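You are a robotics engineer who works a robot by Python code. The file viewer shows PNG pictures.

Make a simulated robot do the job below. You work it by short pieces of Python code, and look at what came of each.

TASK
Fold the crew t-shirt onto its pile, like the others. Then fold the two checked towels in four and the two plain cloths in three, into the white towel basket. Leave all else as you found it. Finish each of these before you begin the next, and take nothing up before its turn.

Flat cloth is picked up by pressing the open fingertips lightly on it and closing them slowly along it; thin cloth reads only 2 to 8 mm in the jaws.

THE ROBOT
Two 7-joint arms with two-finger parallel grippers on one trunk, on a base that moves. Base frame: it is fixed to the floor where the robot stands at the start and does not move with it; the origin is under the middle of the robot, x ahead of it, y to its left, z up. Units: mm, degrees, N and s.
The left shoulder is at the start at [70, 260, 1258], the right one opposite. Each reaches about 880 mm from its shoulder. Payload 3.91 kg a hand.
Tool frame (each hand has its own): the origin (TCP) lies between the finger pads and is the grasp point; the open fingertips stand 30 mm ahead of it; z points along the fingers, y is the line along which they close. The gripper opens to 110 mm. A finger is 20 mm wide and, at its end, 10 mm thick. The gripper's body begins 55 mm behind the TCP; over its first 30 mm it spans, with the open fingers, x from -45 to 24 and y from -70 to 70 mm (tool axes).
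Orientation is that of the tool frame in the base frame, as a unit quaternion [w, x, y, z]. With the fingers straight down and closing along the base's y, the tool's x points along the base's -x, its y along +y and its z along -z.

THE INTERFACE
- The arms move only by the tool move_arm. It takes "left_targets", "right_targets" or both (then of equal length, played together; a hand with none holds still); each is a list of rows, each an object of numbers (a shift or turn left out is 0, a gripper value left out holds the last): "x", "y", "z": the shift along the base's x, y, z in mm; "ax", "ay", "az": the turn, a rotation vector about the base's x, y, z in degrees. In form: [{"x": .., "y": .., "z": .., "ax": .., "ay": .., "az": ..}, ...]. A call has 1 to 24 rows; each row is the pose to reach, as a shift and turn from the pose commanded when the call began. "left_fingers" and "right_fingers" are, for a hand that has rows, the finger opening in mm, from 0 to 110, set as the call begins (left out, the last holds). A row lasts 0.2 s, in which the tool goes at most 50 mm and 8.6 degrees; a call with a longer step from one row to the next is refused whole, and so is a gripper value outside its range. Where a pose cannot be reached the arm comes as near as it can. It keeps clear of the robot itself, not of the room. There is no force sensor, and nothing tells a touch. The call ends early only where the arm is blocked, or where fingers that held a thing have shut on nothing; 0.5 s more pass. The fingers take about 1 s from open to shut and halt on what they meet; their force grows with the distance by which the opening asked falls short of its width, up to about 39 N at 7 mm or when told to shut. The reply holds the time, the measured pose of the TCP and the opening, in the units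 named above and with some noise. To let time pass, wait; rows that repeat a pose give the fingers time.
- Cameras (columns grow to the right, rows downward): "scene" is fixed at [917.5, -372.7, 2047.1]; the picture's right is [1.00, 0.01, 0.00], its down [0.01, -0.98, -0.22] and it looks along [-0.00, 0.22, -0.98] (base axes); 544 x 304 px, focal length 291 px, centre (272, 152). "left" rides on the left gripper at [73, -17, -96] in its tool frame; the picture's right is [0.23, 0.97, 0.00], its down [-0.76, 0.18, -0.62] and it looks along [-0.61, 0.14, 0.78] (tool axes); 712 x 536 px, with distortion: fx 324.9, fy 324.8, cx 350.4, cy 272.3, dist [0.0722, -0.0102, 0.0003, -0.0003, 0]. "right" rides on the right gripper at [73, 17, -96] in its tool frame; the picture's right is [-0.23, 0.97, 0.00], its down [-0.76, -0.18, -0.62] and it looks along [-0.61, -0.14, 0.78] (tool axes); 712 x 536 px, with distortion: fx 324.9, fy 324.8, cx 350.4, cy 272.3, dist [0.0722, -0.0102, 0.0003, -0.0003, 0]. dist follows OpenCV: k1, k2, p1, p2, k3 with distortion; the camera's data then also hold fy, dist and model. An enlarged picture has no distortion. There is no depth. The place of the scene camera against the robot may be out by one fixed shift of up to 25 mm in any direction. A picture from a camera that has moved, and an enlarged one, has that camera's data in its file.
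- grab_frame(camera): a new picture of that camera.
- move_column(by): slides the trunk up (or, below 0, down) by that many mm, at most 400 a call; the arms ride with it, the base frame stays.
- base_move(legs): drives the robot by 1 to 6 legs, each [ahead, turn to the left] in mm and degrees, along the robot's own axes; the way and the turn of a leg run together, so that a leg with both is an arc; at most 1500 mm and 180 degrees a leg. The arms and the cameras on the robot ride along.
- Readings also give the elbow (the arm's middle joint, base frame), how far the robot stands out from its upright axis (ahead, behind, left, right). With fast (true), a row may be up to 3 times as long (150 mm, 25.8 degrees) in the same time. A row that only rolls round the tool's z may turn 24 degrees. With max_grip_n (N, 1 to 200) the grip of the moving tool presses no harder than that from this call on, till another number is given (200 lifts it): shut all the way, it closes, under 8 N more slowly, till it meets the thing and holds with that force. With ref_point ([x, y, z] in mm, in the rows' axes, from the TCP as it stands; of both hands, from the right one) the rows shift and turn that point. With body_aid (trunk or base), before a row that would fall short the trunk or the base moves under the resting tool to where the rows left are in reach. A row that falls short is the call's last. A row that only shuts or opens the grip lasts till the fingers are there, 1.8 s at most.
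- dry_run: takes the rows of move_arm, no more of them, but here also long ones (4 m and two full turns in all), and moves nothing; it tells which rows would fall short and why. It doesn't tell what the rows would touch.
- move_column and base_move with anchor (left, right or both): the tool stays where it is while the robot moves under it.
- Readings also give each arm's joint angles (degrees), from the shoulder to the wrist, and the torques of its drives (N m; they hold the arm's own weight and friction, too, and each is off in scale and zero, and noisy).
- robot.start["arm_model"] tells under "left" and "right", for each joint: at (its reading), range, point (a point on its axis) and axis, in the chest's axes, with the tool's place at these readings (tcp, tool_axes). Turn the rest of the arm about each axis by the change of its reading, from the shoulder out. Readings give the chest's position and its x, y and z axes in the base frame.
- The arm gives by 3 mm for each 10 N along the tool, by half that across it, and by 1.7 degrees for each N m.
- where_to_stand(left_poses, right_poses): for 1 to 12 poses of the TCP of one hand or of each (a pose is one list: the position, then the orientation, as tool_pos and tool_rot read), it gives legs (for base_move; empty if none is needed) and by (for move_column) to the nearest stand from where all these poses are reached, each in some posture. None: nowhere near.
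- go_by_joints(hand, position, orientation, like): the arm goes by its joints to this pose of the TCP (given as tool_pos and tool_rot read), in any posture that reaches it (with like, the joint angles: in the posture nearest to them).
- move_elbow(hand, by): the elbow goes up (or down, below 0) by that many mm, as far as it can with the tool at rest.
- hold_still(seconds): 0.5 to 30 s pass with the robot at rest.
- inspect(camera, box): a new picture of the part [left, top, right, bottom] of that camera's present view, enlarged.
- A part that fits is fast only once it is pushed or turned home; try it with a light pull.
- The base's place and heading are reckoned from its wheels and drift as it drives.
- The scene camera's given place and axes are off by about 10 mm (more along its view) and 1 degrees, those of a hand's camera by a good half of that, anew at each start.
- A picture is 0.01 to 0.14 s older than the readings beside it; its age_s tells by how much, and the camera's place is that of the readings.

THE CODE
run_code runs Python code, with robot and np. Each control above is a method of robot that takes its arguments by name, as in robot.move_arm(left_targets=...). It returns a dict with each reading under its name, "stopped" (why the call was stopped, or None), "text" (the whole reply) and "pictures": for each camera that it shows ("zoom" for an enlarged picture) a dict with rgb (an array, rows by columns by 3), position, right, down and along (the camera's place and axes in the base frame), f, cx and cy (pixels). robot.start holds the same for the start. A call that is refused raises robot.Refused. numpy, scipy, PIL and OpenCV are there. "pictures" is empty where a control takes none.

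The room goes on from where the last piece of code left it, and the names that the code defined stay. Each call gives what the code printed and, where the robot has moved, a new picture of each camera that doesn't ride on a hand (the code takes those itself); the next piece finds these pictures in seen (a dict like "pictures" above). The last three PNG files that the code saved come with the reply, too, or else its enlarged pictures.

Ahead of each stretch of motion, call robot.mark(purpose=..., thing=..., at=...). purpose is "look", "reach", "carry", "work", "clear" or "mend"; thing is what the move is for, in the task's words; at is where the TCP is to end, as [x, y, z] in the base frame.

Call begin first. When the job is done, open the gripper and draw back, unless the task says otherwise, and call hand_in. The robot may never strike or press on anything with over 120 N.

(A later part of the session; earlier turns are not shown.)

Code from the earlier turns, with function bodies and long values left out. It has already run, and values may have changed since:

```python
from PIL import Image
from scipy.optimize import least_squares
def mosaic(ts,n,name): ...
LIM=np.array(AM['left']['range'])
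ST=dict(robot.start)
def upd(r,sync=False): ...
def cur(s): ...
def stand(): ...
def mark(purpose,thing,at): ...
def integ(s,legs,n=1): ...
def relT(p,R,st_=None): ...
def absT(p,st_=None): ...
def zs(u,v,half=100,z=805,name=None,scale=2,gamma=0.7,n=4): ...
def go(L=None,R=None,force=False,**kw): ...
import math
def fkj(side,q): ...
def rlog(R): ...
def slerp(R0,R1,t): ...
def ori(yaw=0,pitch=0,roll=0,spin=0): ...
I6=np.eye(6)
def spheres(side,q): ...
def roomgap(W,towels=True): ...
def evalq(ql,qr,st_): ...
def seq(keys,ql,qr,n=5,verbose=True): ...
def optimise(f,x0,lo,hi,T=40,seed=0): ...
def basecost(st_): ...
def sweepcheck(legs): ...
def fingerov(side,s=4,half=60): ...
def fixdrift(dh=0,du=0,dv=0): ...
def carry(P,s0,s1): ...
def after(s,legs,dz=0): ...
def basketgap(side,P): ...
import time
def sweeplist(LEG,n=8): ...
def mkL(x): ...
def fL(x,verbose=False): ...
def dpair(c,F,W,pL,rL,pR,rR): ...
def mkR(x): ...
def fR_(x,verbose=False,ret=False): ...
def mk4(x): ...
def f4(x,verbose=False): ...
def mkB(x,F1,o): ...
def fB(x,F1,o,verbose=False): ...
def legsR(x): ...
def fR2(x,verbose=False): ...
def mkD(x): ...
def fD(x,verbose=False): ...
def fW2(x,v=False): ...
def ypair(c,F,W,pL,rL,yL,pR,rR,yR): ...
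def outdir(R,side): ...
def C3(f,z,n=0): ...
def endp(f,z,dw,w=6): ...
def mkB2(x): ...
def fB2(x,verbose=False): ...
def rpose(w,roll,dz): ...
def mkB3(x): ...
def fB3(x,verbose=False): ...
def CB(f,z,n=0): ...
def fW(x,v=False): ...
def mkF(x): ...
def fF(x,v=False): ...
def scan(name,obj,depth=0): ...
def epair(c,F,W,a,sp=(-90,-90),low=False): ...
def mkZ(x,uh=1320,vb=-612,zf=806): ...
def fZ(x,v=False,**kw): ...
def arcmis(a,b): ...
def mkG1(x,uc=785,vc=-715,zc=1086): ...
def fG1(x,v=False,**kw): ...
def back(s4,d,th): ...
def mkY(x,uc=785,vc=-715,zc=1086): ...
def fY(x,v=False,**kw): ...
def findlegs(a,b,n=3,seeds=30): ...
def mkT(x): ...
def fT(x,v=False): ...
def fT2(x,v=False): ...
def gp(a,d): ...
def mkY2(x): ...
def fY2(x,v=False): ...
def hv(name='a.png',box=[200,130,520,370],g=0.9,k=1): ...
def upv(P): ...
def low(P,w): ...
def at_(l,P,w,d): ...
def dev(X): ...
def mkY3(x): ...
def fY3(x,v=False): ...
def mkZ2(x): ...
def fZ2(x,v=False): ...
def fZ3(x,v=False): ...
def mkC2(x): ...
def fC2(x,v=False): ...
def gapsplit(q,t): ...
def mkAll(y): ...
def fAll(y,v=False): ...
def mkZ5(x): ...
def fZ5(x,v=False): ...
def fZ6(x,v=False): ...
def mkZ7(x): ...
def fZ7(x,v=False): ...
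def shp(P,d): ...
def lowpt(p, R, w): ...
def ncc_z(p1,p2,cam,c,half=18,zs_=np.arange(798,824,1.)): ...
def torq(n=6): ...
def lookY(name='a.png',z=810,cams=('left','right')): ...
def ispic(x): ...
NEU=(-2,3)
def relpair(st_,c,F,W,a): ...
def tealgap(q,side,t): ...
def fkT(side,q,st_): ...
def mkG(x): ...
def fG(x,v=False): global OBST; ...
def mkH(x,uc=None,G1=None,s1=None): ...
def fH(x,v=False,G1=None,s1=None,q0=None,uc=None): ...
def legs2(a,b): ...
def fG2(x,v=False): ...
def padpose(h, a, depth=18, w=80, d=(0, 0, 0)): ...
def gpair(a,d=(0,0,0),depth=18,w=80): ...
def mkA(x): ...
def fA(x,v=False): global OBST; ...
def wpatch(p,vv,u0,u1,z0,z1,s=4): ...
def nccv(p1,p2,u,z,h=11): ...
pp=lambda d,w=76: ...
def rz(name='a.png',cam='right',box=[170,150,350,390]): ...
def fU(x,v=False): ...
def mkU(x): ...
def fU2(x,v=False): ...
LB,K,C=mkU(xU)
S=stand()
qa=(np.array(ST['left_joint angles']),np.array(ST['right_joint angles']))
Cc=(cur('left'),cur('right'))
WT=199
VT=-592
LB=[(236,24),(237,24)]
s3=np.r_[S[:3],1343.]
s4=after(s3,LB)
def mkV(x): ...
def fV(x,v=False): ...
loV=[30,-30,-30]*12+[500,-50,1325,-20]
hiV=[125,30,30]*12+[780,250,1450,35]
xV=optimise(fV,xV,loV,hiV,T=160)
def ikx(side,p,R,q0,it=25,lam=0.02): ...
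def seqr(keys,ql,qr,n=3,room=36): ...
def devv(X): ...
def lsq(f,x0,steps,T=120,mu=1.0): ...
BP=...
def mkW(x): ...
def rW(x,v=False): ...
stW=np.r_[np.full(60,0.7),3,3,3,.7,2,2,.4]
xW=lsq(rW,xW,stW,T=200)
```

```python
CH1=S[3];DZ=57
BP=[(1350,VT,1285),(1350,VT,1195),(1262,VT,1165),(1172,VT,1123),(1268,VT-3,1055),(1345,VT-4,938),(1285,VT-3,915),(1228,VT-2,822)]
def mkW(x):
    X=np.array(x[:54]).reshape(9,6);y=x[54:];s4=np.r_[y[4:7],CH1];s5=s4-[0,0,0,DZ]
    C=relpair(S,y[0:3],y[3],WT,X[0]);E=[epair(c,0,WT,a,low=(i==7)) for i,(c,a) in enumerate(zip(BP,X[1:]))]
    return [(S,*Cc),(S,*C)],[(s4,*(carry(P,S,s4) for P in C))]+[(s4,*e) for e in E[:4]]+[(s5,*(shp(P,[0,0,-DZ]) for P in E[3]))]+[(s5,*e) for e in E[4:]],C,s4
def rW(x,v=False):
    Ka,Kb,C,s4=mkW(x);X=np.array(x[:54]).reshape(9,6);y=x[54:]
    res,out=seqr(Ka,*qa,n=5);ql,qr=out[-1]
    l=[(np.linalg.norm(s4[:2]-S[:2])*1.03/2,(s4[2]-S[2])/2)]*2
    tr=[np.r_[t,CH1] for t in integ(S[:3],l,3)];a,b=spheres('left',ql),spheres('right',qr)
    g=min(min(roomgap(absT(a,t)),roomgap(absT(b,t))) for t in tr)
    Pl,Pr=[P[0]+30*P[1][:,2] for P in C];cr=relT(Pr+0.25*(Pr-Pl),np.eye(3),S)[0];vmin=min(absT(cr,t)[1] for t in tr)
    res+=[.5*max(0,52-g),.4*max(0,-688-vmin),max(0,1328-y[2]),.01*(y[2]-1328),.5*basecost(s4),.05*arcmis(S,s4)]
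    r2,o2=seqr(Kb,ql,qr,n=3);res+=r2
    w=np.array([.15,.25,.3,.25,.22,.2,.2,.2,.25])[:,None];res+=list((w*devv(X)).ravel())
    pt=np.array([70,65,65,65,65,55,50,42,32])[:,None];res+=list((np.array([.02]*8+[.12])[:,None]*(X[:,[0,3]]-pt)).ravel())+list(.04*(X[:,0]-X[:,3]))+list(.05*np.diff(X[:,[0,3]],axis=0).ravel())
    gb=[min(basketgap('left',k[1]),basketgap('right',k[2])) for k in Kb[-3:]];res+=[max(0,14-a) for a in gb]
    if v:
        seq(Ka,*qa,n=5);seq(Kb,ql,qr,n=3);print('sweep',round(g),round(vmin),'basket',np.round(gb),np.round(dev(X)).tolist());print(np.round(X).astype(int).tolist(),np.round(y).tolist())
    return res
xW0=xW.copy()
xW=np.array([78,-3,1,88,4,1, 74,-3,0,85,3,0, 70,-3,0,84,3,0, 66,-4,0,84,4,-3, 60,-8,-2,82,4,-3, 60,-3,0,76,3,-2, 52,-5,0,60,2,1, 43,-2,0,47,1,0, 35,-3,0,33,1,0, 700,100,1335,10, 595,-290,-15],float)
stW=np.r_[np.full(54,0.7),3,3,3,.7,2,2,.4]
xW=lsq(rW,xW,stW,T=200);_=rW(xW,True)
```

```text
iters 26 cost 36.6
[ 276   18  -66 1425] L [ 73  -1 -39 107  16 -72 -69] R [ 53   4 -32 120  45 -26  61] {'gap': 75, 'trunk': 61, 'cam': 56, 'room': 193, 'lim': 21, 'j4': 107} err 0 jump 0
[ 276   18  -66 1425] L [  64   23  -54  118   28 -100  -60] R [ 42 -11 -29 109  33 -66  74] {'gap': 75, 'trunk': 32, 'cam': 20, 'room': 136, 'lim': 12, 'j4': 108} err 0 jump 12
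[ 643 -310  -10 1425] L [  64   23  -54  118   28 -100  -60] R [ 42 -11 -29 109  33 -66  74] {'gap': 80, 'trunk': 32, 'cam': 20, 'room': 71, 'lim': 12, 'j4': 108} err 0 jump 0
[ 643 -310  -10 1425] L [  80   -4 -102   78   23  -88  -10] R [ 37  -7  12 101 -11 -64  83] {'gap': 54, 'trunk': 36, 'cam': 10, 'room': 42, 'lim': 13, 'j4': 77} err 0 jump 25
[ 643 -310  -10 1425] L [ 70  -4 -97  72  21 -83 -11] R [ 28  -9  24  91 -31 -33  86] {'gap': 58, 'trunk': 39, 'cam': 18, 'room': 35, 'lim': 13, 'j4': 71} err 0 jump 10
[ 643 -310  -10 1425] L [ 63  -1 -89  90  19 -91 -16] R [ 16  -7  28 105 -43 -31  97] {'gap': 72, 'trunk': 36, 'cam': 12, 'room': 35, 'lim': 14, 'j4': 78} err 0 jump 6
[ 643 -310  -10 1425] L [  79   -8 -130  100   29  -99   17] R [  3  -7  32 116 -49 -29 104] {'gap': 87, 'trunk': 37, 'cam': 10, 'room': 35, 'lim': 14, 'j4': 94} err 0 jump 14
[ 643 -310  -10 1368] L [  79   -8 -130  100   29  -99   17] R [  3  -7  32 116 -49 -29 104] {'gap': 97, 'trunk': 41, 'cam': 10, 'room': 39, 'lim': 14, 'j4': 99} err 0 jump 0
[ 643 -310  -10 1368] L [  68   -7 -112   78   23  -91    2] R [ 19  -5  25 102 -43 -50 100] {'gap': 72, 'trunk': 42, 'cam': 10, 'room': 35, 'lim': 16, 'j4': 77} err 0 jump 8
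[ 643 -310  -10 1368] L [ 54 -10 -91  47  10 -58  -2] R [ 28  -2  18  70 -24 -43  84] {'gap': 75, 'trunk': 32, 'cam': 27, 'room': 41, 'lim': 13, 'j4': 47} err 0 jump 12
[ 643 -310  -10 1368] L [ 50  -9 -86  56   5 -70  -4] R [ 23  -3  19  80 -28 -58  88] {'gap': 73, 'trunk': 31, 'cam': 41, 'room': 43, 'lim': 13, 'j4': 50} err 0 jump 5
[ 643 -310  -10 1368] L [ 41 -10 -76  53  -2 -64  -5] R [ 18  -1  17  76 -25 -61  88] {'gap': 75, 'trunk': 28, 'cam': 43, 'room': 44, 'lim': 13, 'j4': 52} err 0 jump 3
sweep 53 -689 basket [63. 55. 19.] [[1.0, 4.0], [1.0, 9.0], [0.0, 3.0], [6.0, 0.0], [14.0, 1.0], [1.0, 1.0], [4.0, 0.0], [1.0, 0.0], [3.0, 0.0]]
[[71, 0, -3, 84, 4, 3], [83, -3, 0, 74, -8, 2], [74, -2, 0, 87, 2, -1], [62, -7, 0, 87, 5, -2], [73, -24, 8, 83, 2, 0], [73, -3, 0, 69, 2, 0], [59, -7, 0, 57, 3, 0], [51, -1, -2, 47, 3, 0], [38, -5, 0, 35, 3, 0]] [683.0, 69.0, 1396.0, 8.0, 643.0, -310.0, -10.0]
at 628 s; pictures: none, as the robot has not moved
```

```python
BP=[(1350,VT,1285),(1350,VT,1195),(1262,VT,1165),(1175,VT,1115),(1175,VT,1068),(1268,VT-3,1055),(1345,VT-4,938),(1285,VT-3,915),(1228,VT-2,822)]
def mkW(x):
    X=np.array(x[:60]).reshape(10,6);y=x[60:];s4=np.r_[y[4:7],1343.]
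    C=relpair(s3,y[0:3],y[3],WT,X[0]);C2=tuple(shp(P,[0,0,S[3]-1343]) for P in C)
    return [(S,*Cc),(S,*C2)],[(s4,*(carry(P,s3,s4) for P in C))]+[(s4,*epair(c,0,WT,a,low=(i==8))) for i,(c,a) in enumerate(zip(BP,X[1:]))],C,s4
def rW(x,v=False):
    Ka,Kb,C,s4=mkW(x);X=np.array(x[:60]).reshape(10,6);y=x[60:]
    res,out=seqr(Ka,*qa,n=5);ql,qr=out[-1]
    l=[(np.linalg.norm(s4[:2]-S[:2])*1.03/2,(s4[2]-S[2])/2)]*2
    tr=[np.r_[t,1343] for t in integ(S[:3],l,3)];a,b=spheres('left',ql),spheres('right',qr)
    g=min(min(roomgap(absT(a,t)),roomgap(absT(b,t))) for t in tr)
    Pl,Pr=[P[0]+30*P[1][:,2] for P in C];cr=relT(Pr+0.25*(Pr-Pl),np.eye(3),s3)[0];vmin=min(absT(cr,t)[1] for t in tr)
    res+=[.5*max(0,52-g),.4*max(0,-688-vmin),max(0,1328-y[2]),.01*(y[2]-1328),.5*basecost(s4),.05*arcmis(S,s4)]
    r2,o2=seqr(Kb,ql,qr,n=3);res+=r2
    w=np.array([.15,.25,.3,.25,.2,.2,.2,.2,.2,.25])[:,None];res+=list((w*devv(X)).ravel())
    pt=np.array([70,65,65,65,65,65,55,50,42,32])[:,None];res+=list((np.array([.02]*9+[.12])[:,None]*(X[:,[0,3]]-pt)).ravel())+list(.04*(X[:,0]-X[:,3]))+list(.08*np.diff(X[:,[0,3]],axis=0).ravel())
    gb=[min(basketgap('left',k[1]),basketgap('right',k[2])) for k in Kb[-3:]];res+=[max(0,14-a) for a in gb]
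    res+=[.04*max(0,o[0][4]+10) for o in o2[2:6]]
    if v:
        seq(Ka,*qa,n=5);seq(Kb,ql,qr,n=3);print('sweep',round(g),round(vmin),'basket',np.round(gb),np.round(dev(X)).tolist());print(np.round(X).astype(int).tolist(),np.round(y).tolist())
    return res
stW=np.r_[np.full(60,0.7),3,3,3,.7,2,2,.4]
xW=lsq(rW,xW0,stW,T=200);_=rW(xW,True)
```

```text
iters 15 cost 45.7
[ 276   18  -66 1425] L [ 73  -1 -39 107  16 -72 -69] R [ 53   4 -32 120  45 -26  61] {'gap': 75, 'trunk': 61, 'cam': 56, 'room': 193, 'lim': 21, 'j4': 107} err 0 jump 0
[ 276   18  -66 1425] L [ 83  32 -83 119  36 -98 -41] R [ 47 -10 -26 104  13 -64  91] {'gap': 72, 'trunk': 36, 'cam': 10, 'room': 164, 'lim': 13, 'j4': 104} err 0 jump 18
[ 578 -289  -16 1343] L [ 83  32 -83 119  36 -98 -41] R [ 47 -10 -26 104  13 -64  91] {'gap': 76, 'trunk': 36, 'cam': 10, 'room': 98, 'lim': 13, 'j4': 104} err 0 jump 0
[ 578 -289  -16 1343] L [ 84   1 -99  69  30 -81 -19] R [ 47   1  -3  73 -14 -15 100] {'gap': 66, 'trunk': 41, 'cam': 10, 'room': 35, 'lim': 15, 'j4': 69} err 0 jump 20
[ 578 -289  -16 1343] L [ 71  -1 -76  67  18 -80 -26] R [ 45   4  -4  72 -20 -25 104] {'gap': 68, 'trunk': 58, 'cam': 27, 'room': 38, 'lim': 22, 'j4': 67} err 0 jump 7
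[ 578 -289  -16 1343] L [ 67   2 -79  85  20 -93 -26] R [ 31   6  -1  93 -24 -33 109] {'gap': 73, 'trunk': 60, 'cam': 11, 'room': 35, 'lim': 22, 'j4': 73} err 0 jump 8
[ 578 -289  -16 1343] L [ 58   6 -78 102  21 -94 -27] R [ 18   9   2 109 -29 -40 115] {'gap': 81, 'trunk': 65, 'cam': 10, 'room': 35, 'lim': 21, 'j4': 91} err 0 jump 6
[ 578 -289  -16 1343] L [ 60   6 -88  97  23 -93 -19] R [ 17  10   1 105 -29 -40 114] {'gap': 88, 'trunk': 67, 'cam': 10, 'room': 36, 'lim': 21, 'j4': 97} err 0 jump 3
[ 578 -289  -16 1343] L [ 64  -1 -91  72  23 -85 -15] R [ 30   7  -3  84 -24 -38 108] {'gap': 66, 'trunk': 55, 'cam': 13, 'room': 35, 'lim': 22, 'j4': 72} err 0 jump 9
[ 578 -289  -16 1343] L [ 56  -7 -73  39   8 -51 -15] R [ 47   3  -9  39 -16 -23  98] {'gap': 71, 'trunk': 38, 'cam': 34, 'room': 39, 'lim': 15, 'j4': 39} err 0 jump 19
[ 578 -289  -16 1343] L [ 52  -8 -65  47   2 -66 -16] R [ 40   5  -8  56 -24 -45 104] {'gap': 66, 'trunk': 35, 'cam': 45, 'room': 37, 'lim': 14, 'j4': 42} err 0 jump 8
[ 578 -289  -16 1343] L [ 45  -9 -62  45   0 -62 -15] R [ 36   6  -8  52 -25 -49 105] {'gap': 68, 'trunk': 30, 'cam': 46, 'room': 36, 'lim': 13, 'j4': 44} err 0 jump 2
sweep 86 -689 basket [61. 55. 20.] [[0.0, 3.0], [1.0, 3.0], [0.0, 0.0], [3.0, 2.0], [14.0, 3.0], [11.0, 3.0], [0.0, 2.0], [6.0, 2.0], [0.0, 2.0], [2.0, 2.0]]
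[[82, -3, 1, 88, 5, 1], [91, -3, 0, 103, 1, -1], [72, -2, -1, 88, 3, -1], [65, -4, -2, 87, 5, -4], [58, -11, -6, 81, 3, -3], [59, -10, -3, 76, 3, -3], [66, -2, 0, 72, 3, -2], [57, -8, 0, 60, 1, 0], [45, -2, 0, 47, 1, 0], [37, -4, 0, 36, 1, 0]] [693.0, 91.0, 1352.0, 12.0, 578.0, -289.0, -16.0]
at 628 s; pictures: none, as the robot has not moved
```

```python
Ka,Kb,C,s4=mkW(xW)
r=go(L=[Ka[1][1]],R=[Ka[1][2]],step=30,force=True)
upd(robot.move_column(by=round(1343-stand()[3])),True);S=stand();print(S)
tgt=np.array([584,-289,-16,1343.]);l=legs2(S,tgt);print(l);sweepcheck([tuple(l[:2]),tuple(l[2:])])
hv('b.png',box=[0,0,712,536],g=0.7)
```

```text
l pos [ 709.  -492.  1438.3] err [ 0.8 -0.2  0.6] z-axis [ 55 -82 -14] w 1.8 q [ 82  32 -79 119  31 -98 -39] elbow [ 842 -169 1382]
r pos [ 545.5 -612.4 1434.5] err [ 1.3 -0.1 -0. ] z-axis [ 68 -73  -3] w 2.1 q [ 46 -10 -26 105  13 -63  91] elbow [ 257 -385 1190]
stand [ 275.8   18.   -65.6 1424.9] t 634.2
[ 275.8   18.   -65.6 1342.8]
[224.6  16.7 224.6  32.9]
legs [(np.float64(224.64571942706576), np.float64(16.735640967806138)), (np.float64(224.64571942706576), np.float64(32.85935903219402))] room gap 37 column u 565 end [ 584. -289.  -16.]
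at 636 s; pictures: scene, b.png
```

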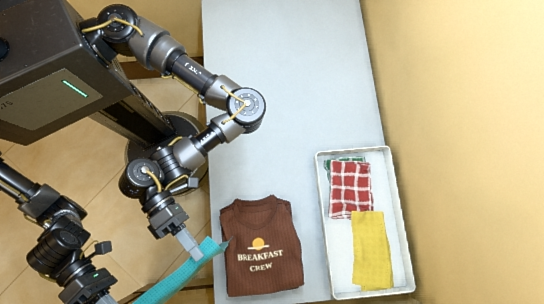

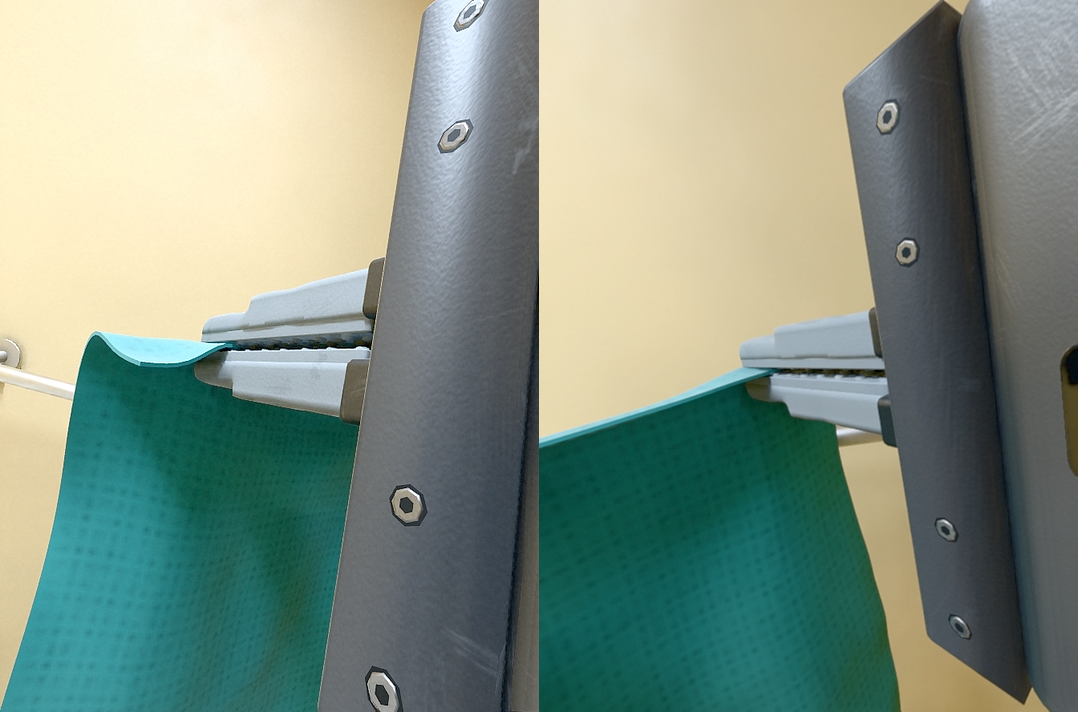

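```python
qa=(np.array(ST['left_joint angles']),np.array(ST['right_joint angles']));a_,b_=spheres('left',qa[0]),spheres('right',qa[1])
Pl,Pr=[cur(s)[0]+30*cur(s)[1][:,2] for s in ('left','right')];cr=relT(Pr+0.25*(Pr-Pl),np.eye(3),S)[0]
def rl(z,v=False):
    L=z.reshape(-1,2);tr=[np.r_[t,1343] for t in integ(S[:3],L,5)]
    g=[min(roomgap(absT(a_,t)),roomgap(absT(b_,t))) for t in tr];vm=[absT(cr,t)[1] for t in tr]
    if v: print(np.round(L,1).tolist(),np.round(tr[-1],1),round(min(g)),round(min(vm)))
    return np.r_[(tr[-1][:3]-tgt[:3])*[.5,.5,2],[.5*max(0,65-x) for x in g],[.5*max(0,-690-x) for x in vm],.01*np.diff(L[:,0]),.02*np.diff(L[:,1])]
z=least_squares(rl,[130,22,190,8,130,20]).x;rl(z,True)
z2=least_squares(rl,[224,25,224,25]).x;_=rl(z2,True)
```

```text
[[204.6, 22.7], [253.8, 15.2], [-17.3, 11.7]] [ 585.  -286.8  -16.  1343. ] 65 -691
[[497.1, 50.6], [-57.6, -0.6]] [ 587.3 -278.   -15.6 1343. ] 65 -699
at 636 s; pictures: none, as the robot has not moved
```

```python
for z in ([222,22,222,27.6],[215,21.5,235,28],[215,22,225,28]):
    rl(np.array(z,float),True)
    e=integ(S[:3],np.reshape(z,(2,2)),4)[-1];x=xW.copy();x[64:67]=e
    Ka,Kb,C,s4=mkW(x);c,o=seq(Kb,*qa,n=3,verbose=False);print(round(c,1),[(int(a[0][3]),int(a[1][3]),int(evalq(*a,s4)['cam']),int(evalq(*a,s4)['room'])) for a in o])
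```

```text
[[222.0, 22.0], [222.0, 27.6]] [ 594.4 -271.   -16.  1343. ] 73 -705
13.0 [(118, 104, 10, 111), (69, 76, 22, 36), (66, 74, 25, 36), (84, 95, 8, 35), (101, 110, 7, 34), (96, 106, 8, 33), (71, 86, 17, 33), (39, 45, 61, 45), (46, 59, 43, 35), (43, 56, 49, 34)]
[[215.0, 21.5], [235.0, 28.0]] [ 600.2 -273.4  -16.1 1343. ] 74 -704
22.9 [(118, 104, 10, 105), (71, 78, 19, 37), (68, 76, 23, 36), (86, 96, 6, 35), (102, 111, 5, 34), (97, 108, 6, 33), (73, 87, 16, 33), (42, 47, 59, 45), (49, 61, 41, 34), (46, 58, 47, 33)]
[[215.0, 22.0], [225.0, 28.0]] [ 593.3 -266.1  -15.6 1343. ] 78 -700
17.2 [(118, 104, 10, 112), (67, 76, 23, 36), (64, 74, 27, 36), (82, 95, 9, 35), (99, 110, 8, 34), (94, 106, 9, 33), (69, 85, 19, 33), (35, 44, 63, 45), (43, 59, 45, 35), (40, 55, 51, 34)]
at 636 s; pictures: none, as the robot has not moved
```

```python
legs=[[219,22.2],[222,26.4]]
r=upd(robot.base_move(legs=legs),True);print(stand(),ST['left_width'],ST['right_width'])
fixdrift(0.022*48.6,0,0);upd(robot.grab_frame(camera='scene'),True);print(stand())
mosaic([fingerov('left',4,90),fingerov('right',4,90)],2,'b.png')
```

```text
[ 594.4 -273.2  -18.3 1342.8] 1.8 2.1
[ 594.4 -273.2  -17.2 1342.8]
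left mm per shown px 0.099
right mm per shown px 0.093
at 642 s; pictures: scene, b.png
```

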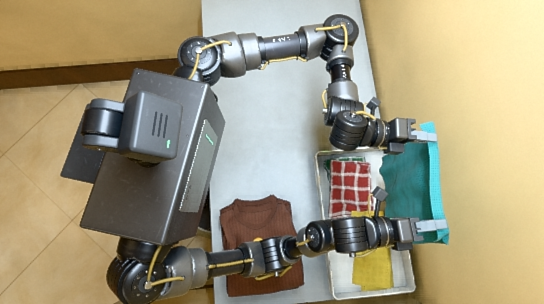

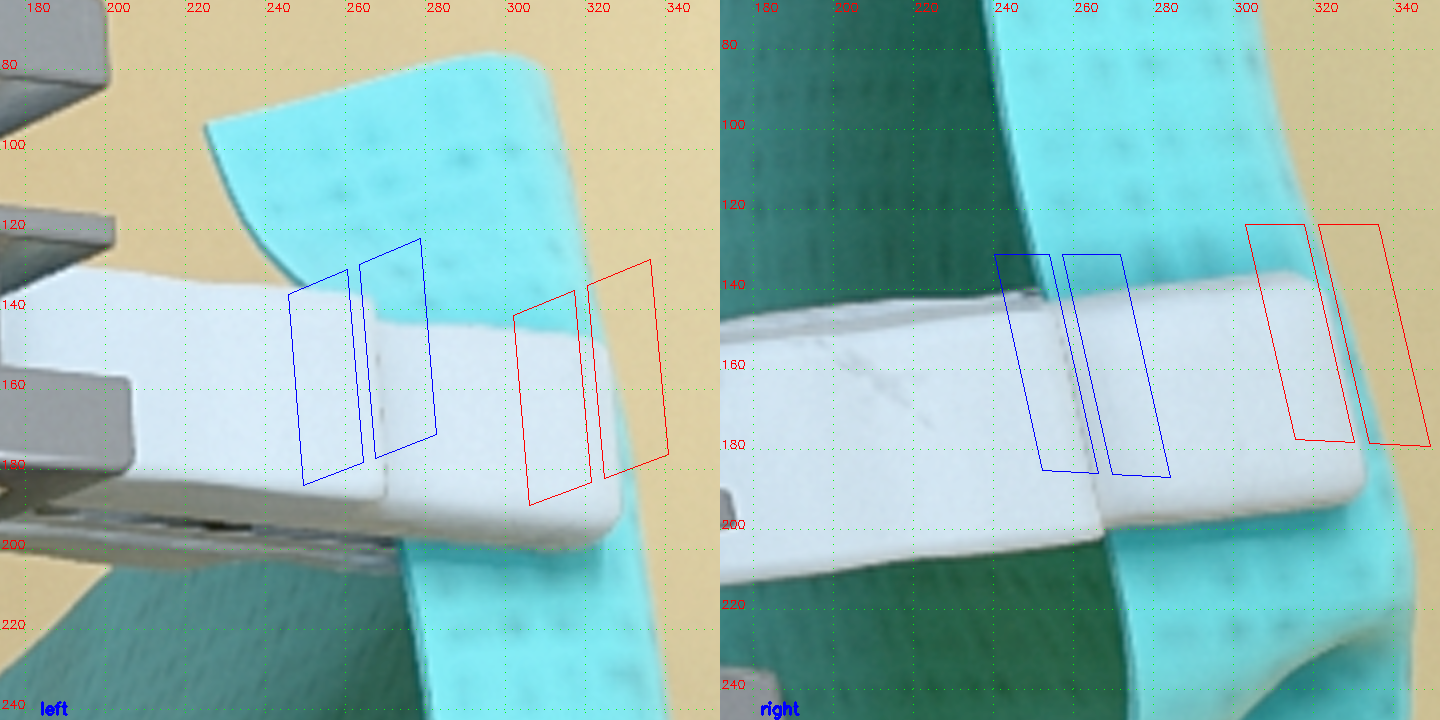

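```python
fixdrift(0,-5,-5);upd(robot.grab_frame(camera='scene'),True);S=stand();print(S)
def solveZ(BP,X0,pt,w,T=90,low=None,F=None,W=None):
    global qa,Cc
    qa=(np.array(ST['left_joint angles']),np.array(ST['right_joint angles']));Cc=(cur('left'),cur('right'));n=len(BP)
    F=F or [0]*n
    def mk(x): return [(S,*Cc)]+[(S,*epair(c,f,W or WT,a,low=(i==low))) for i,(c,f,a) in enumerate(zip(BP,F,x.reshape(n,6)))]
    def r(x):
        K=mk(x);X=x.reshape(n,6);res,o=seqr(K,*qa,n=3)
        res+=list((np.array(w)[:,None]*devv(X)).ravel())+list((np.array([.02 if i!=low else .12 for i in range(n)])[:,None]*(X[:,[0,3]]-np.array(pt)[:,None])).ravel())+list(.04*(X[:,0]-X[:,3]))+list(.08*np.diff(X[:,[0,3]],axis=0).ravel())
        res+=[max(0,14-min(basketgap('left',k[1]),basketgap('right',k[2]))) for k in K[1:] if k[2][0][2]<1000]
        return res
    x=lsq(r,np.array(X0,float).ravel(),np.full(6*n,.7),T=T);K=mk(x);seq(K,*qa,n=3);X=x.reshape(n,6)
    print(np.round(X).astype(int).tolist(),np.round(dev(X)).tolist(),[round(min(basketgap('left',k[1]),basketgap('right',k[2]))) for k in K[1:]])
    return X,K
XW=np.array(xW[:60]).reshape(10,6)[1:]
BP=[(1348,VT,1280),(1350,VT,1185),(1262,VT,1155),(1175,VT,1105),(1175,VT,1056),(1268,VT-3,1043),(1345,VT-4,928),(1285,VT-3,905),(1235,VT-2,824)]
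XB,KB=solveZ(BP,XW,[65,65,65,65,65,55,50,42,35],[.25,.3,.25,.2,.2,.2,.2,.2,.25],low=8)
```

```text
[ 589.4 -278.2  -17.2 1342.8]
iters 22 cost 30.2
[ 589 -278  -17 1343] L [ 82  32 -80 118  32 -98 -40] R [ 47  -9 -25 105  12 -63  92] {'gap': 76, 'trunk': 36, 'cam': 10, 'room': 106, 'lim': 13, 'j4': 104} err 0 jump 0
[ 589 -278  -17 1343] L [ 76  -1 -75  71  28 -86 -39] R [ 46   1  -3  75 -16 -16 101] {'gap': 68, 'trunk': 42, 'cam': 11, 'room': 35, 'lim': 15, 'j4': 71} err 0 jump 19
[ 589 -278  -17 1343] L [ 71  -1 -83  67  32 -80 -33] R [ 43   4  -4  71 -21 -21 103] {'gap': 69, 'trunk': 57, 'cam': 26, 'room': 37, 'lim': 21, 'j4': 66} err 0 jump 2
[ 589 -278  -17 1343] L [ 70   2 -89  85  37 -94 -32] R [ 31   7  -1  94 -26 -35 111] {'gap': 72, 'trunk': 59, 'cam': 11, 'room': 36, 'lim': 20, 'j4': 73} err 0 jump 8
[ 589 -278  -17 1343] L [ 62   6 -87 102  39 -96 -35] R [ 18  10   2 109 -32 -42 118] {'gap': 81, 'trunk': 65, 'cam': 10, 'room': 35, 'lim': 19, 'j4': 91} err 0 jump 6
[ 589 -278  -17 1343] L [ 60   4 -91  96  40 -95 -31] R [ 17  10   1 105 -31 -41 116] {'gap': 87, 'trunk': 63, 'cam': 10, 'room': 35, 'lim': 19, 'j4': 95} err 0 jump 2
[ 589 -278  -17 1343] L [ 59  -3 -86  71  36 -86 -31] R [ 31   7  -4  83 -27 -41 110] {'gap': 64, 'trunk': 49, 'cam': 14, 'room': 35, 'lim': 20, 'j4': 70} err 0 jump 9
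[ 589 -278  -17 1343] L [ 51  -9 -64  39  16 -50 -28] R [ 46   2 -11  39 -15 -24  98] {'gap': 69, 'trunk': 34, 'cam': 37, 'room': 42, 'lim': 14, 'j4': 39} err 0 jump 19
[ 589 -278  -17 1343] L [ 47  -9 -63  49  17 -64 -30] R [ 39   5  -8  55 -24 -42 104] {'gap': 71, 'trunk': 32, 'cam': 49, 'room': 36, 'lim': 13, 'j4': 43} err 0 jump 6
[ 589 -278  -17 1343] L [ 41 -10 -61  48  15 -60 -29] R [ 35   6  -9  53 -25 -45 104] {'gap': 73, 'trunk': 29, 'cam': 50, 'room': 36, 'lim': 13, 'j4': 47} err 0 jump 2
[[75, -2, 0, 103, 0, 0], [75, -2, 0, 90, 3, -1], [67, -4, -1, 84, 5, -4], [58, -12, -5, 78, 3, -3], [56, -10, -3, 74, 2, -2], [62, -2, 0, 69, 2, -1], [55, -8, 0, 59, -1, 0], [47, -3, -1, 49, 1, 0], [41, -5, -1, 39, 2, 0]] [[1.0, 3.0], [0.0, 0.0], [3.0, 2.0], [15.0, 3.0], [10.0, 3.0], [0.0, 2.0], [6.0, 4.0], [1.0, 2.0], [4.0, 2.0]] [316, 252, 232, 189, 147, 147, 56, 51, 18]
at 645 s; pictures: none, as the robot has not moved
```

```python
mark('carry','teal plain cloth',KB[1][2][0])
r=go(L=[KB[1][1]],R=[KB[1][2]],step=22,force=True)
robot.hold_still(seconds=0.5)
hv('b.png',box=[0,0,712,536],g=0.7)
im=zs(1330,-580,half=200,z=890,name='a.png',scale=2.5,n=2)
```

```text
l pos [1319.3 -491.4 1287.3] err [ 0.3 -0.3 -0.4] z-axis [ 96  -4 -26] w 1.8 q [ 77   0 -75  72  26 -86 -37] elbow [1079 -192 1263]
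r pos [1318.8 -692.1 1272.6] err [ 0.1 -0.4 -0.8] z-axis [98  1 21] w 2.1 q [ 46   2  -4  76 -16 -17 102] elbow [ 857 -646 1101]
stand [ 589.3 -278.2  -17.2 1342.1] t 648.6
at 651 s; pictures: scene, b.png, a.png
```

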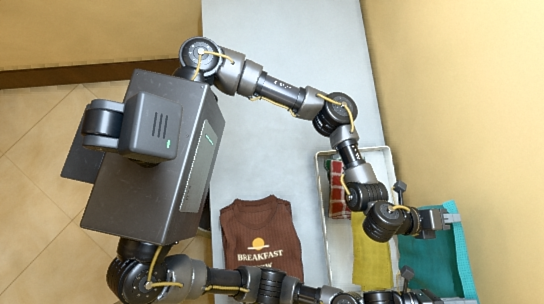

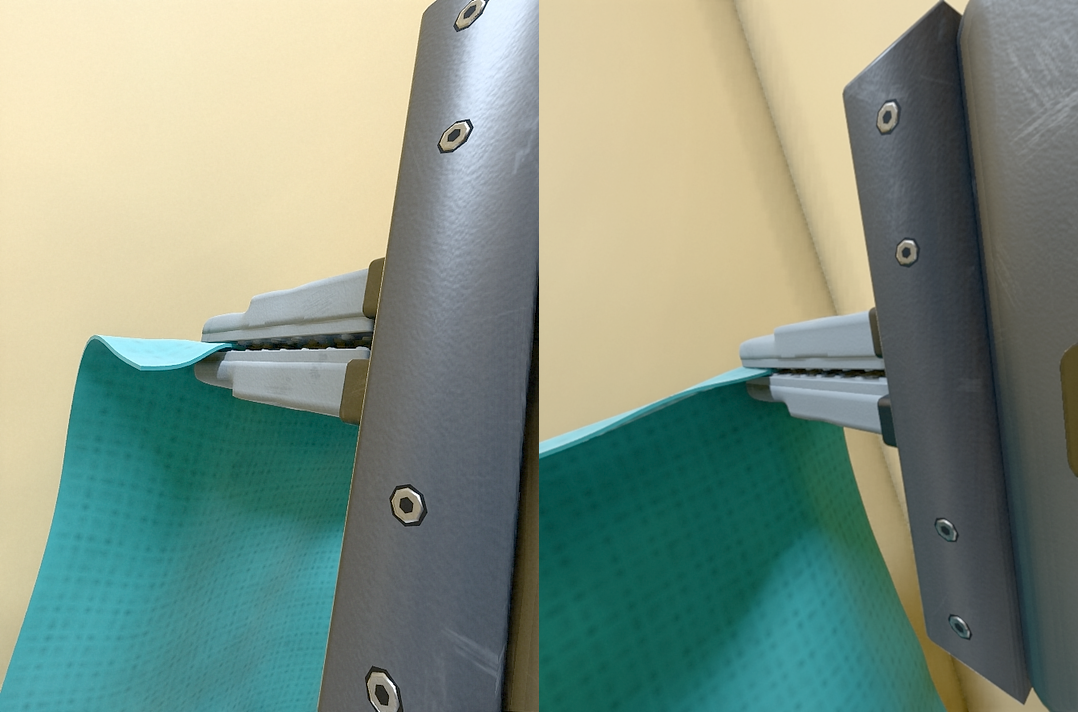

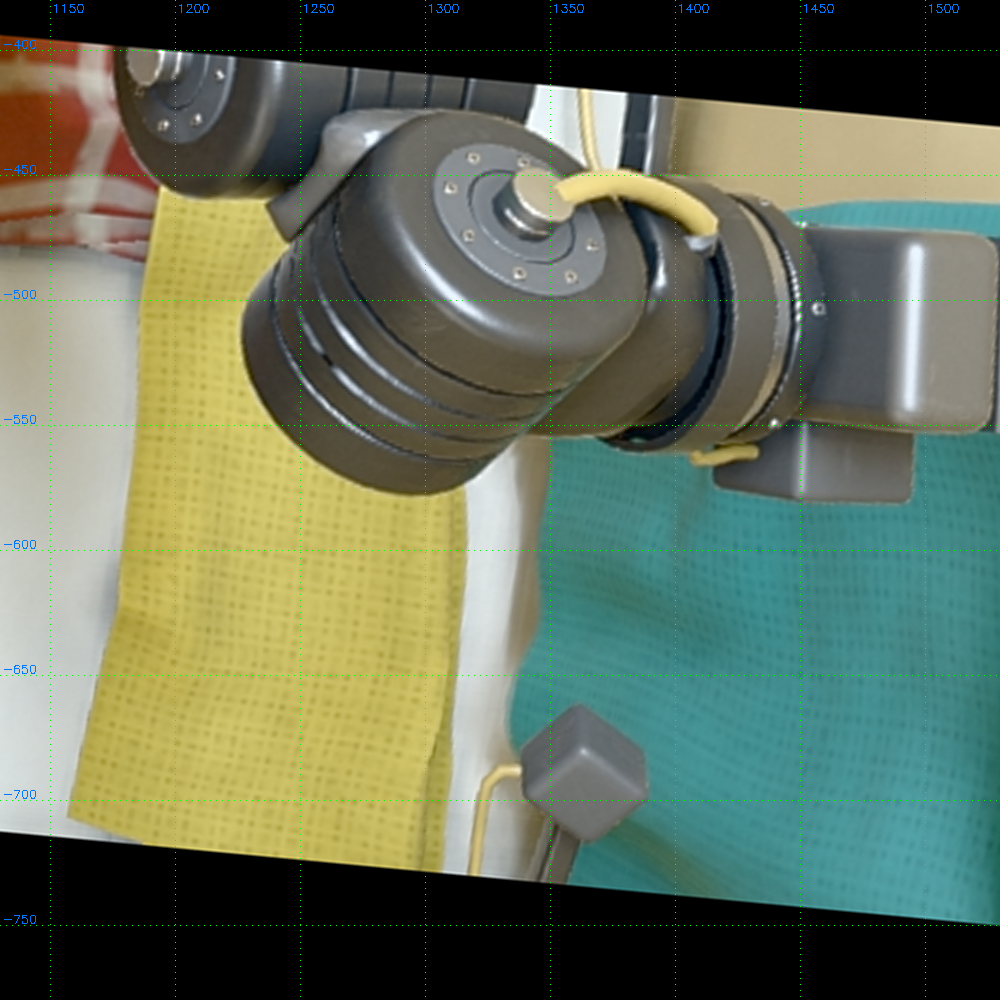

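```python
im=zs(1330,-580,half=160,z=1280,name='a.png',scale=2.5,n=2)
r=robot.inspect(camera='scene',box=[370,180,500,304]);Image.fromarray((255*(np.asarray(r['pictures']['zoom']['rgb'])/255.)**.7).astype('uint8')).resize((1040,992)).save('b.png') if False else Image.fromarray((255*(np.asarray(r['pictures']['zoom']['rgb'])/255.)**.7).astype('uint8')).resize((1088,608)).save('b.png')
```

```text
at 651 s; pictures: a.png, b.png
```

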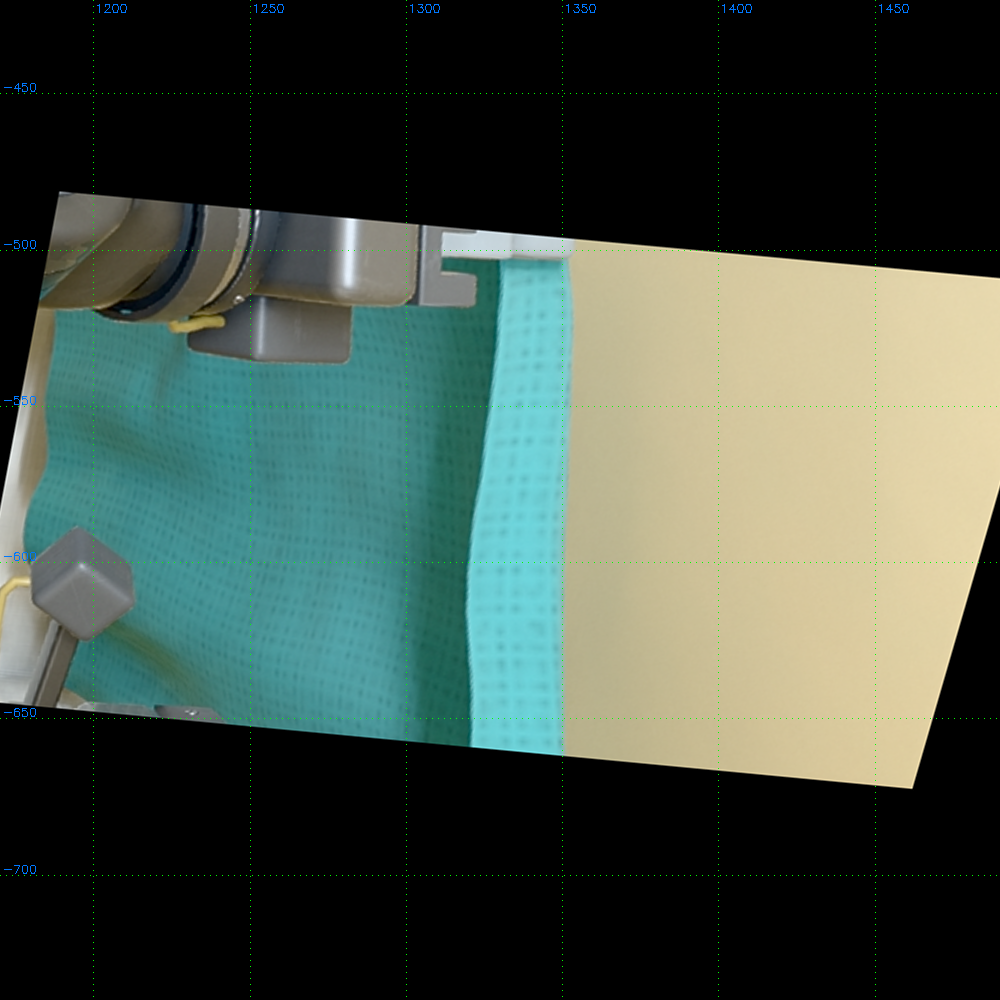

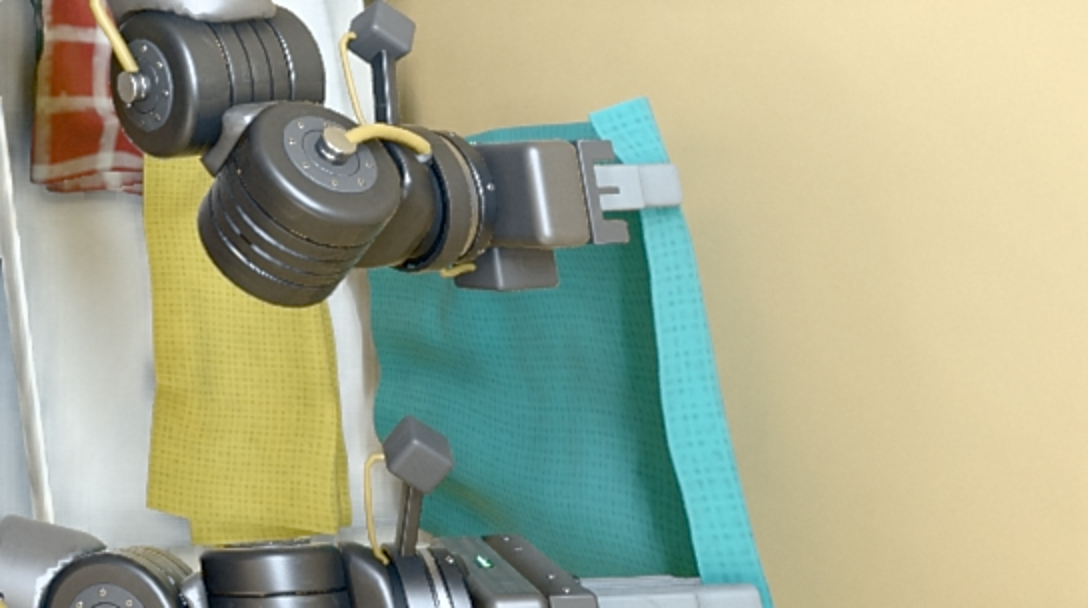

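```python
WT=200
def ip(a,b,t): return a*(1-t)+b*t
E=[epair((1362,VT,1228),0,WT,ip(XB[0],XB[1],.6)),epair((1356,VT,1191),0,WT,XB[1]),epair((1300,VT,1173),0,WT,ip(XB[1],XB[2],.6)),epair((1238,VT,1152),0,WT,ip(XB[2],XB[3],.25))]
mark('work','teal plain cloth',KB[-1][2][0])
r=go(L=[e[0] for e in E],R=[e[1] for e in E],step=16,force=True)
im=zs(1280,-590,half=200,z=812,name='a.png',scale=2.5,n=2)
hv('b.png',box=[0,0,712,536],g=0.7)
```

```text
l pos [1211.6 -488.3 1164.2] err [ 0.5 -0.6 -0.4] z-axis [ 90 -14 -42] w 1.8 q [ 69   4 -88  92  32 -97 -29] elbow [1071 -163 1208]
r pos [1208.7 -692.8 1155.1] err [ 0.5 -0.5 -0.7] z-axis [ 99   1 -13] w 2.1 q [ 28   8  -1  99 -28 -39 114] elbow [ 760 -659 1027]
stand [ 589.3 -278.2  -17.2 1343.5] t 654.9
at 655 s; pictures: scene, a.png, b.png
```

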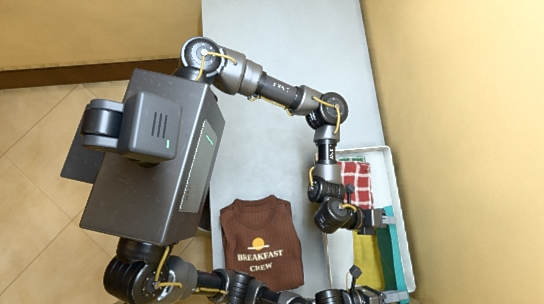

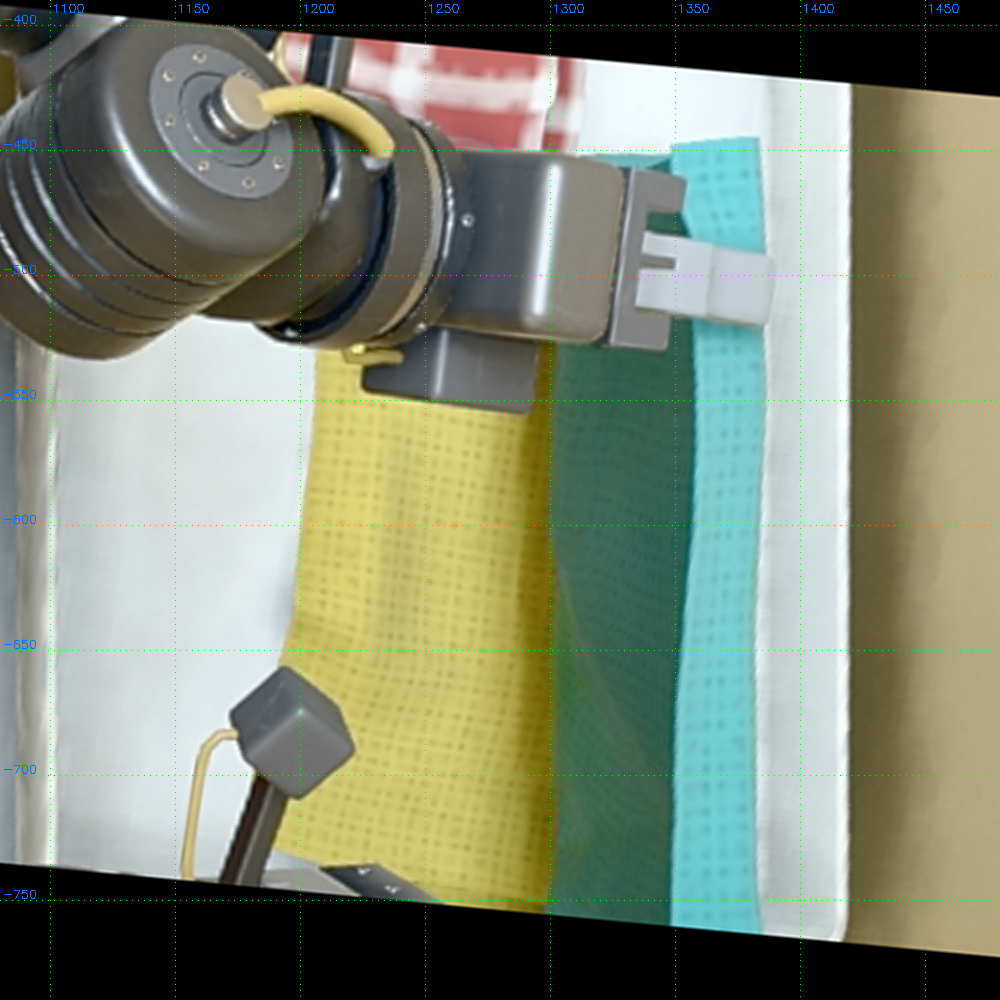

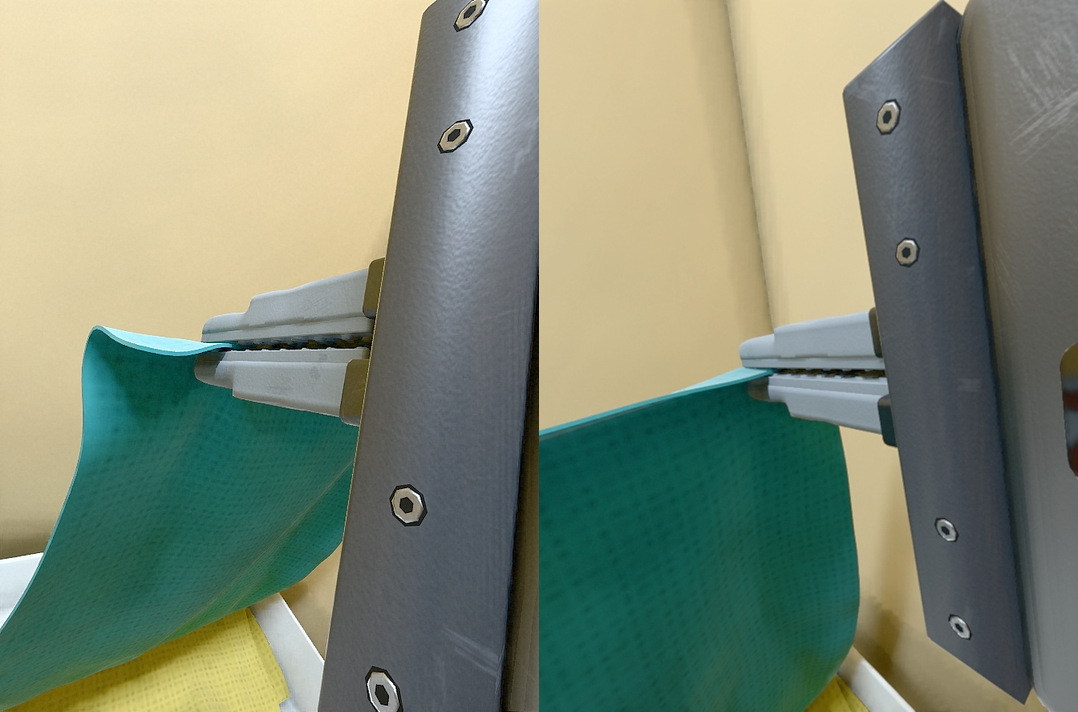

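```python
E=[epair((1205,VT,1133),0,WT,ip(XB[2],XB[3],.65)),epair((1174,VT,1108),0,WT,XB[3])]
r=go(L=[e[0] for e in E],R=[e[1] for e in E],step=14,force=True)
im=zs(1280,-590,half=200,z=812,name='a.png',scale=2.5,n=2)
hv('b.png',box=[0,0,712,536],g=0.7)
```

```text
l pos [1150.5 -484.4 1123.8] err [ 0.7 -0.8  0.1] z-axis [ 80 -28 -53] w 1.8 q [ 62   6 -86 103  37 -96 -34] elbow [1057 -143 1164]
r pos [1144.9 -692.1 1113.4] err [ 0.3 -0.2 -0.7] z-axis [ 98  -1 -20] w 2.1 q [ 18  11   1 110 -31 -42 120] elbow [ 698 -663 1000]
stand [ 589.3 -278.2  -17.2 1342.7] t 657.3
at 658 s; pictures: scene, a.png, b.png
```

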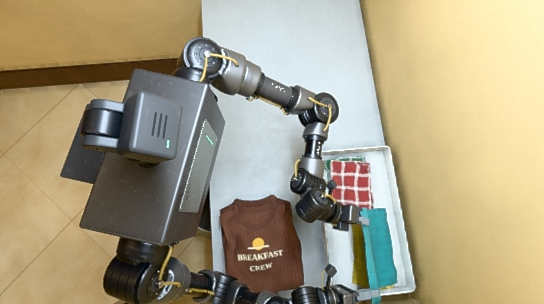

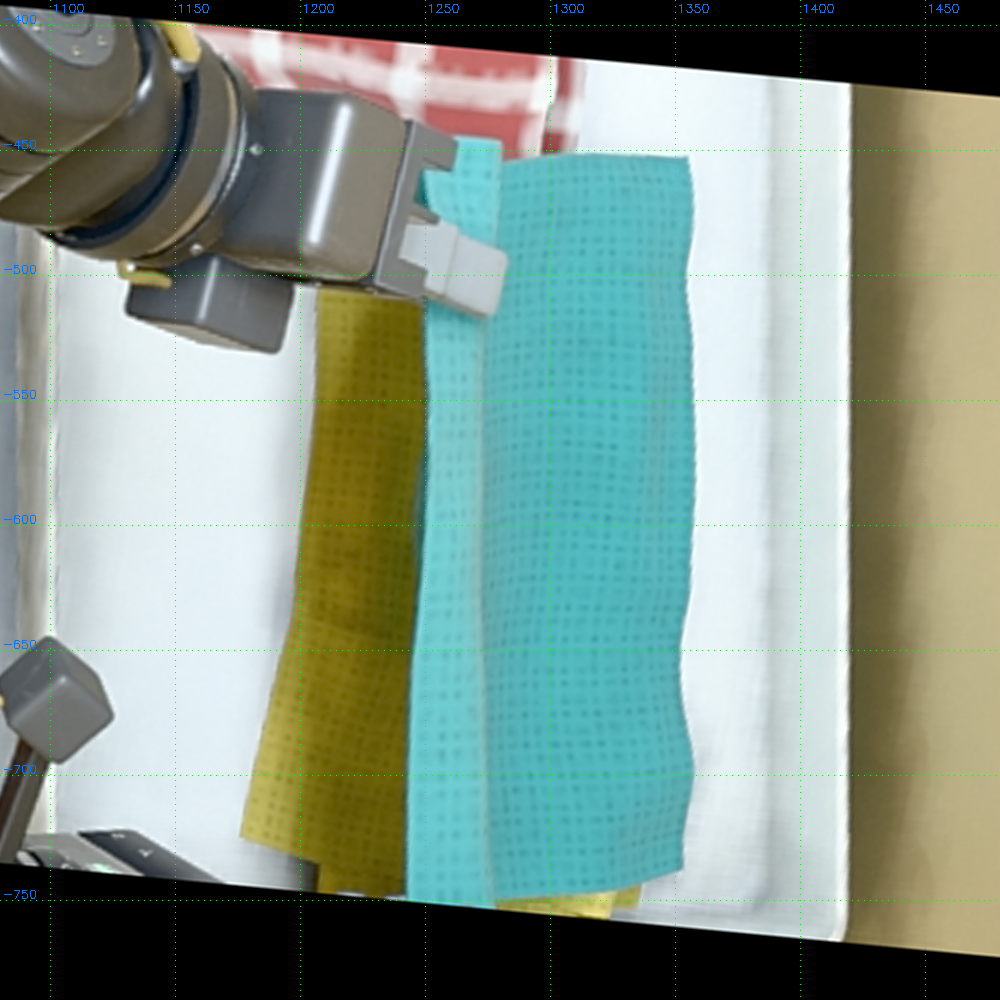

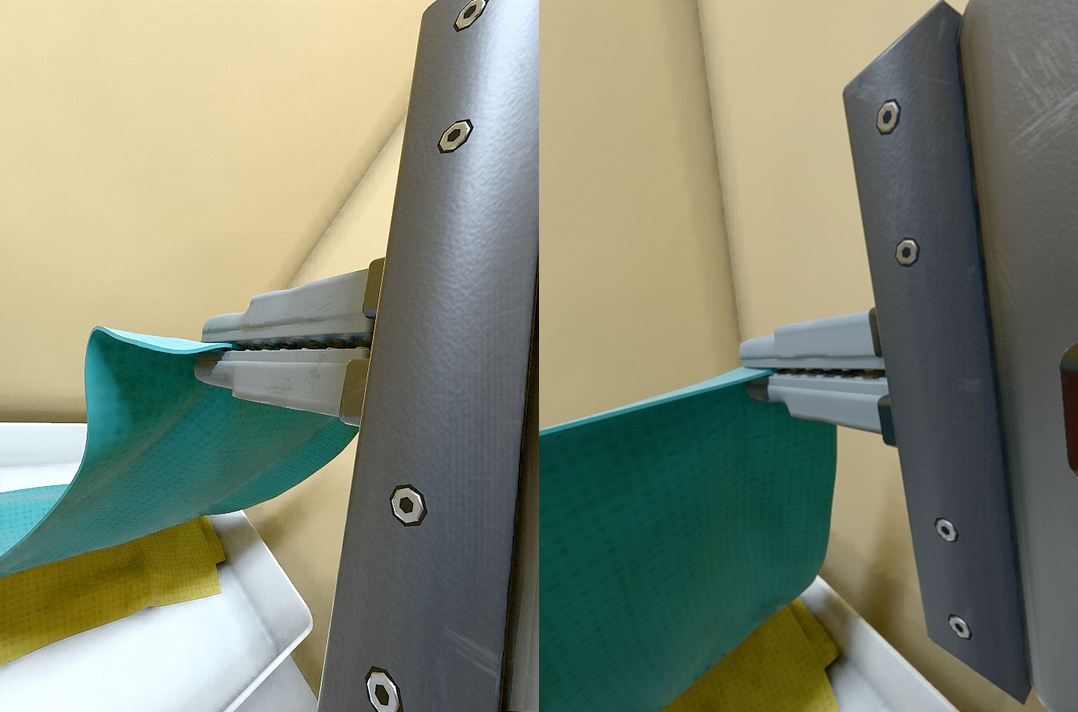

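```python
VT=-594
E=[epair((1180,VT,1062),0,WT,XB[4]),epair((1282,VT,1047),0,WT,XB[5]),epair((1322,VT,1007),0,WT,ip(XB[5],XB[6],.45))]
r=go(L=[e[0] for e in E],R=[e[1] for e in E],step=20,force=True)
im=zs(1280,-590,half=200,z=818,name='a.png',scale=2.5,n=2)
hv('b.png',box=[0,0,712,536],g=0.7)
```

```text
l pos [1296.4 -492.2 1022.7] err [-0.  -0.6  0.2] z-axis [ 86  -8 -51] w 1.8 q [ 54  -4 -71  59  26 -69 -33] elbow [1014 -197 1129]
r pos [1294.4 -694.3 1020.7] err [-0.6 -0.4  0.7] z-axis [ 90   0 -43] w 2.1 q [ 39   5  -8  65 -20 -36 105] elbow [ 820 -653 1067]
stand [ 589.3 -278.2  -17.2 1342.7] t 660.5
at 661 s; pictures: scene, a.png, b.png
```

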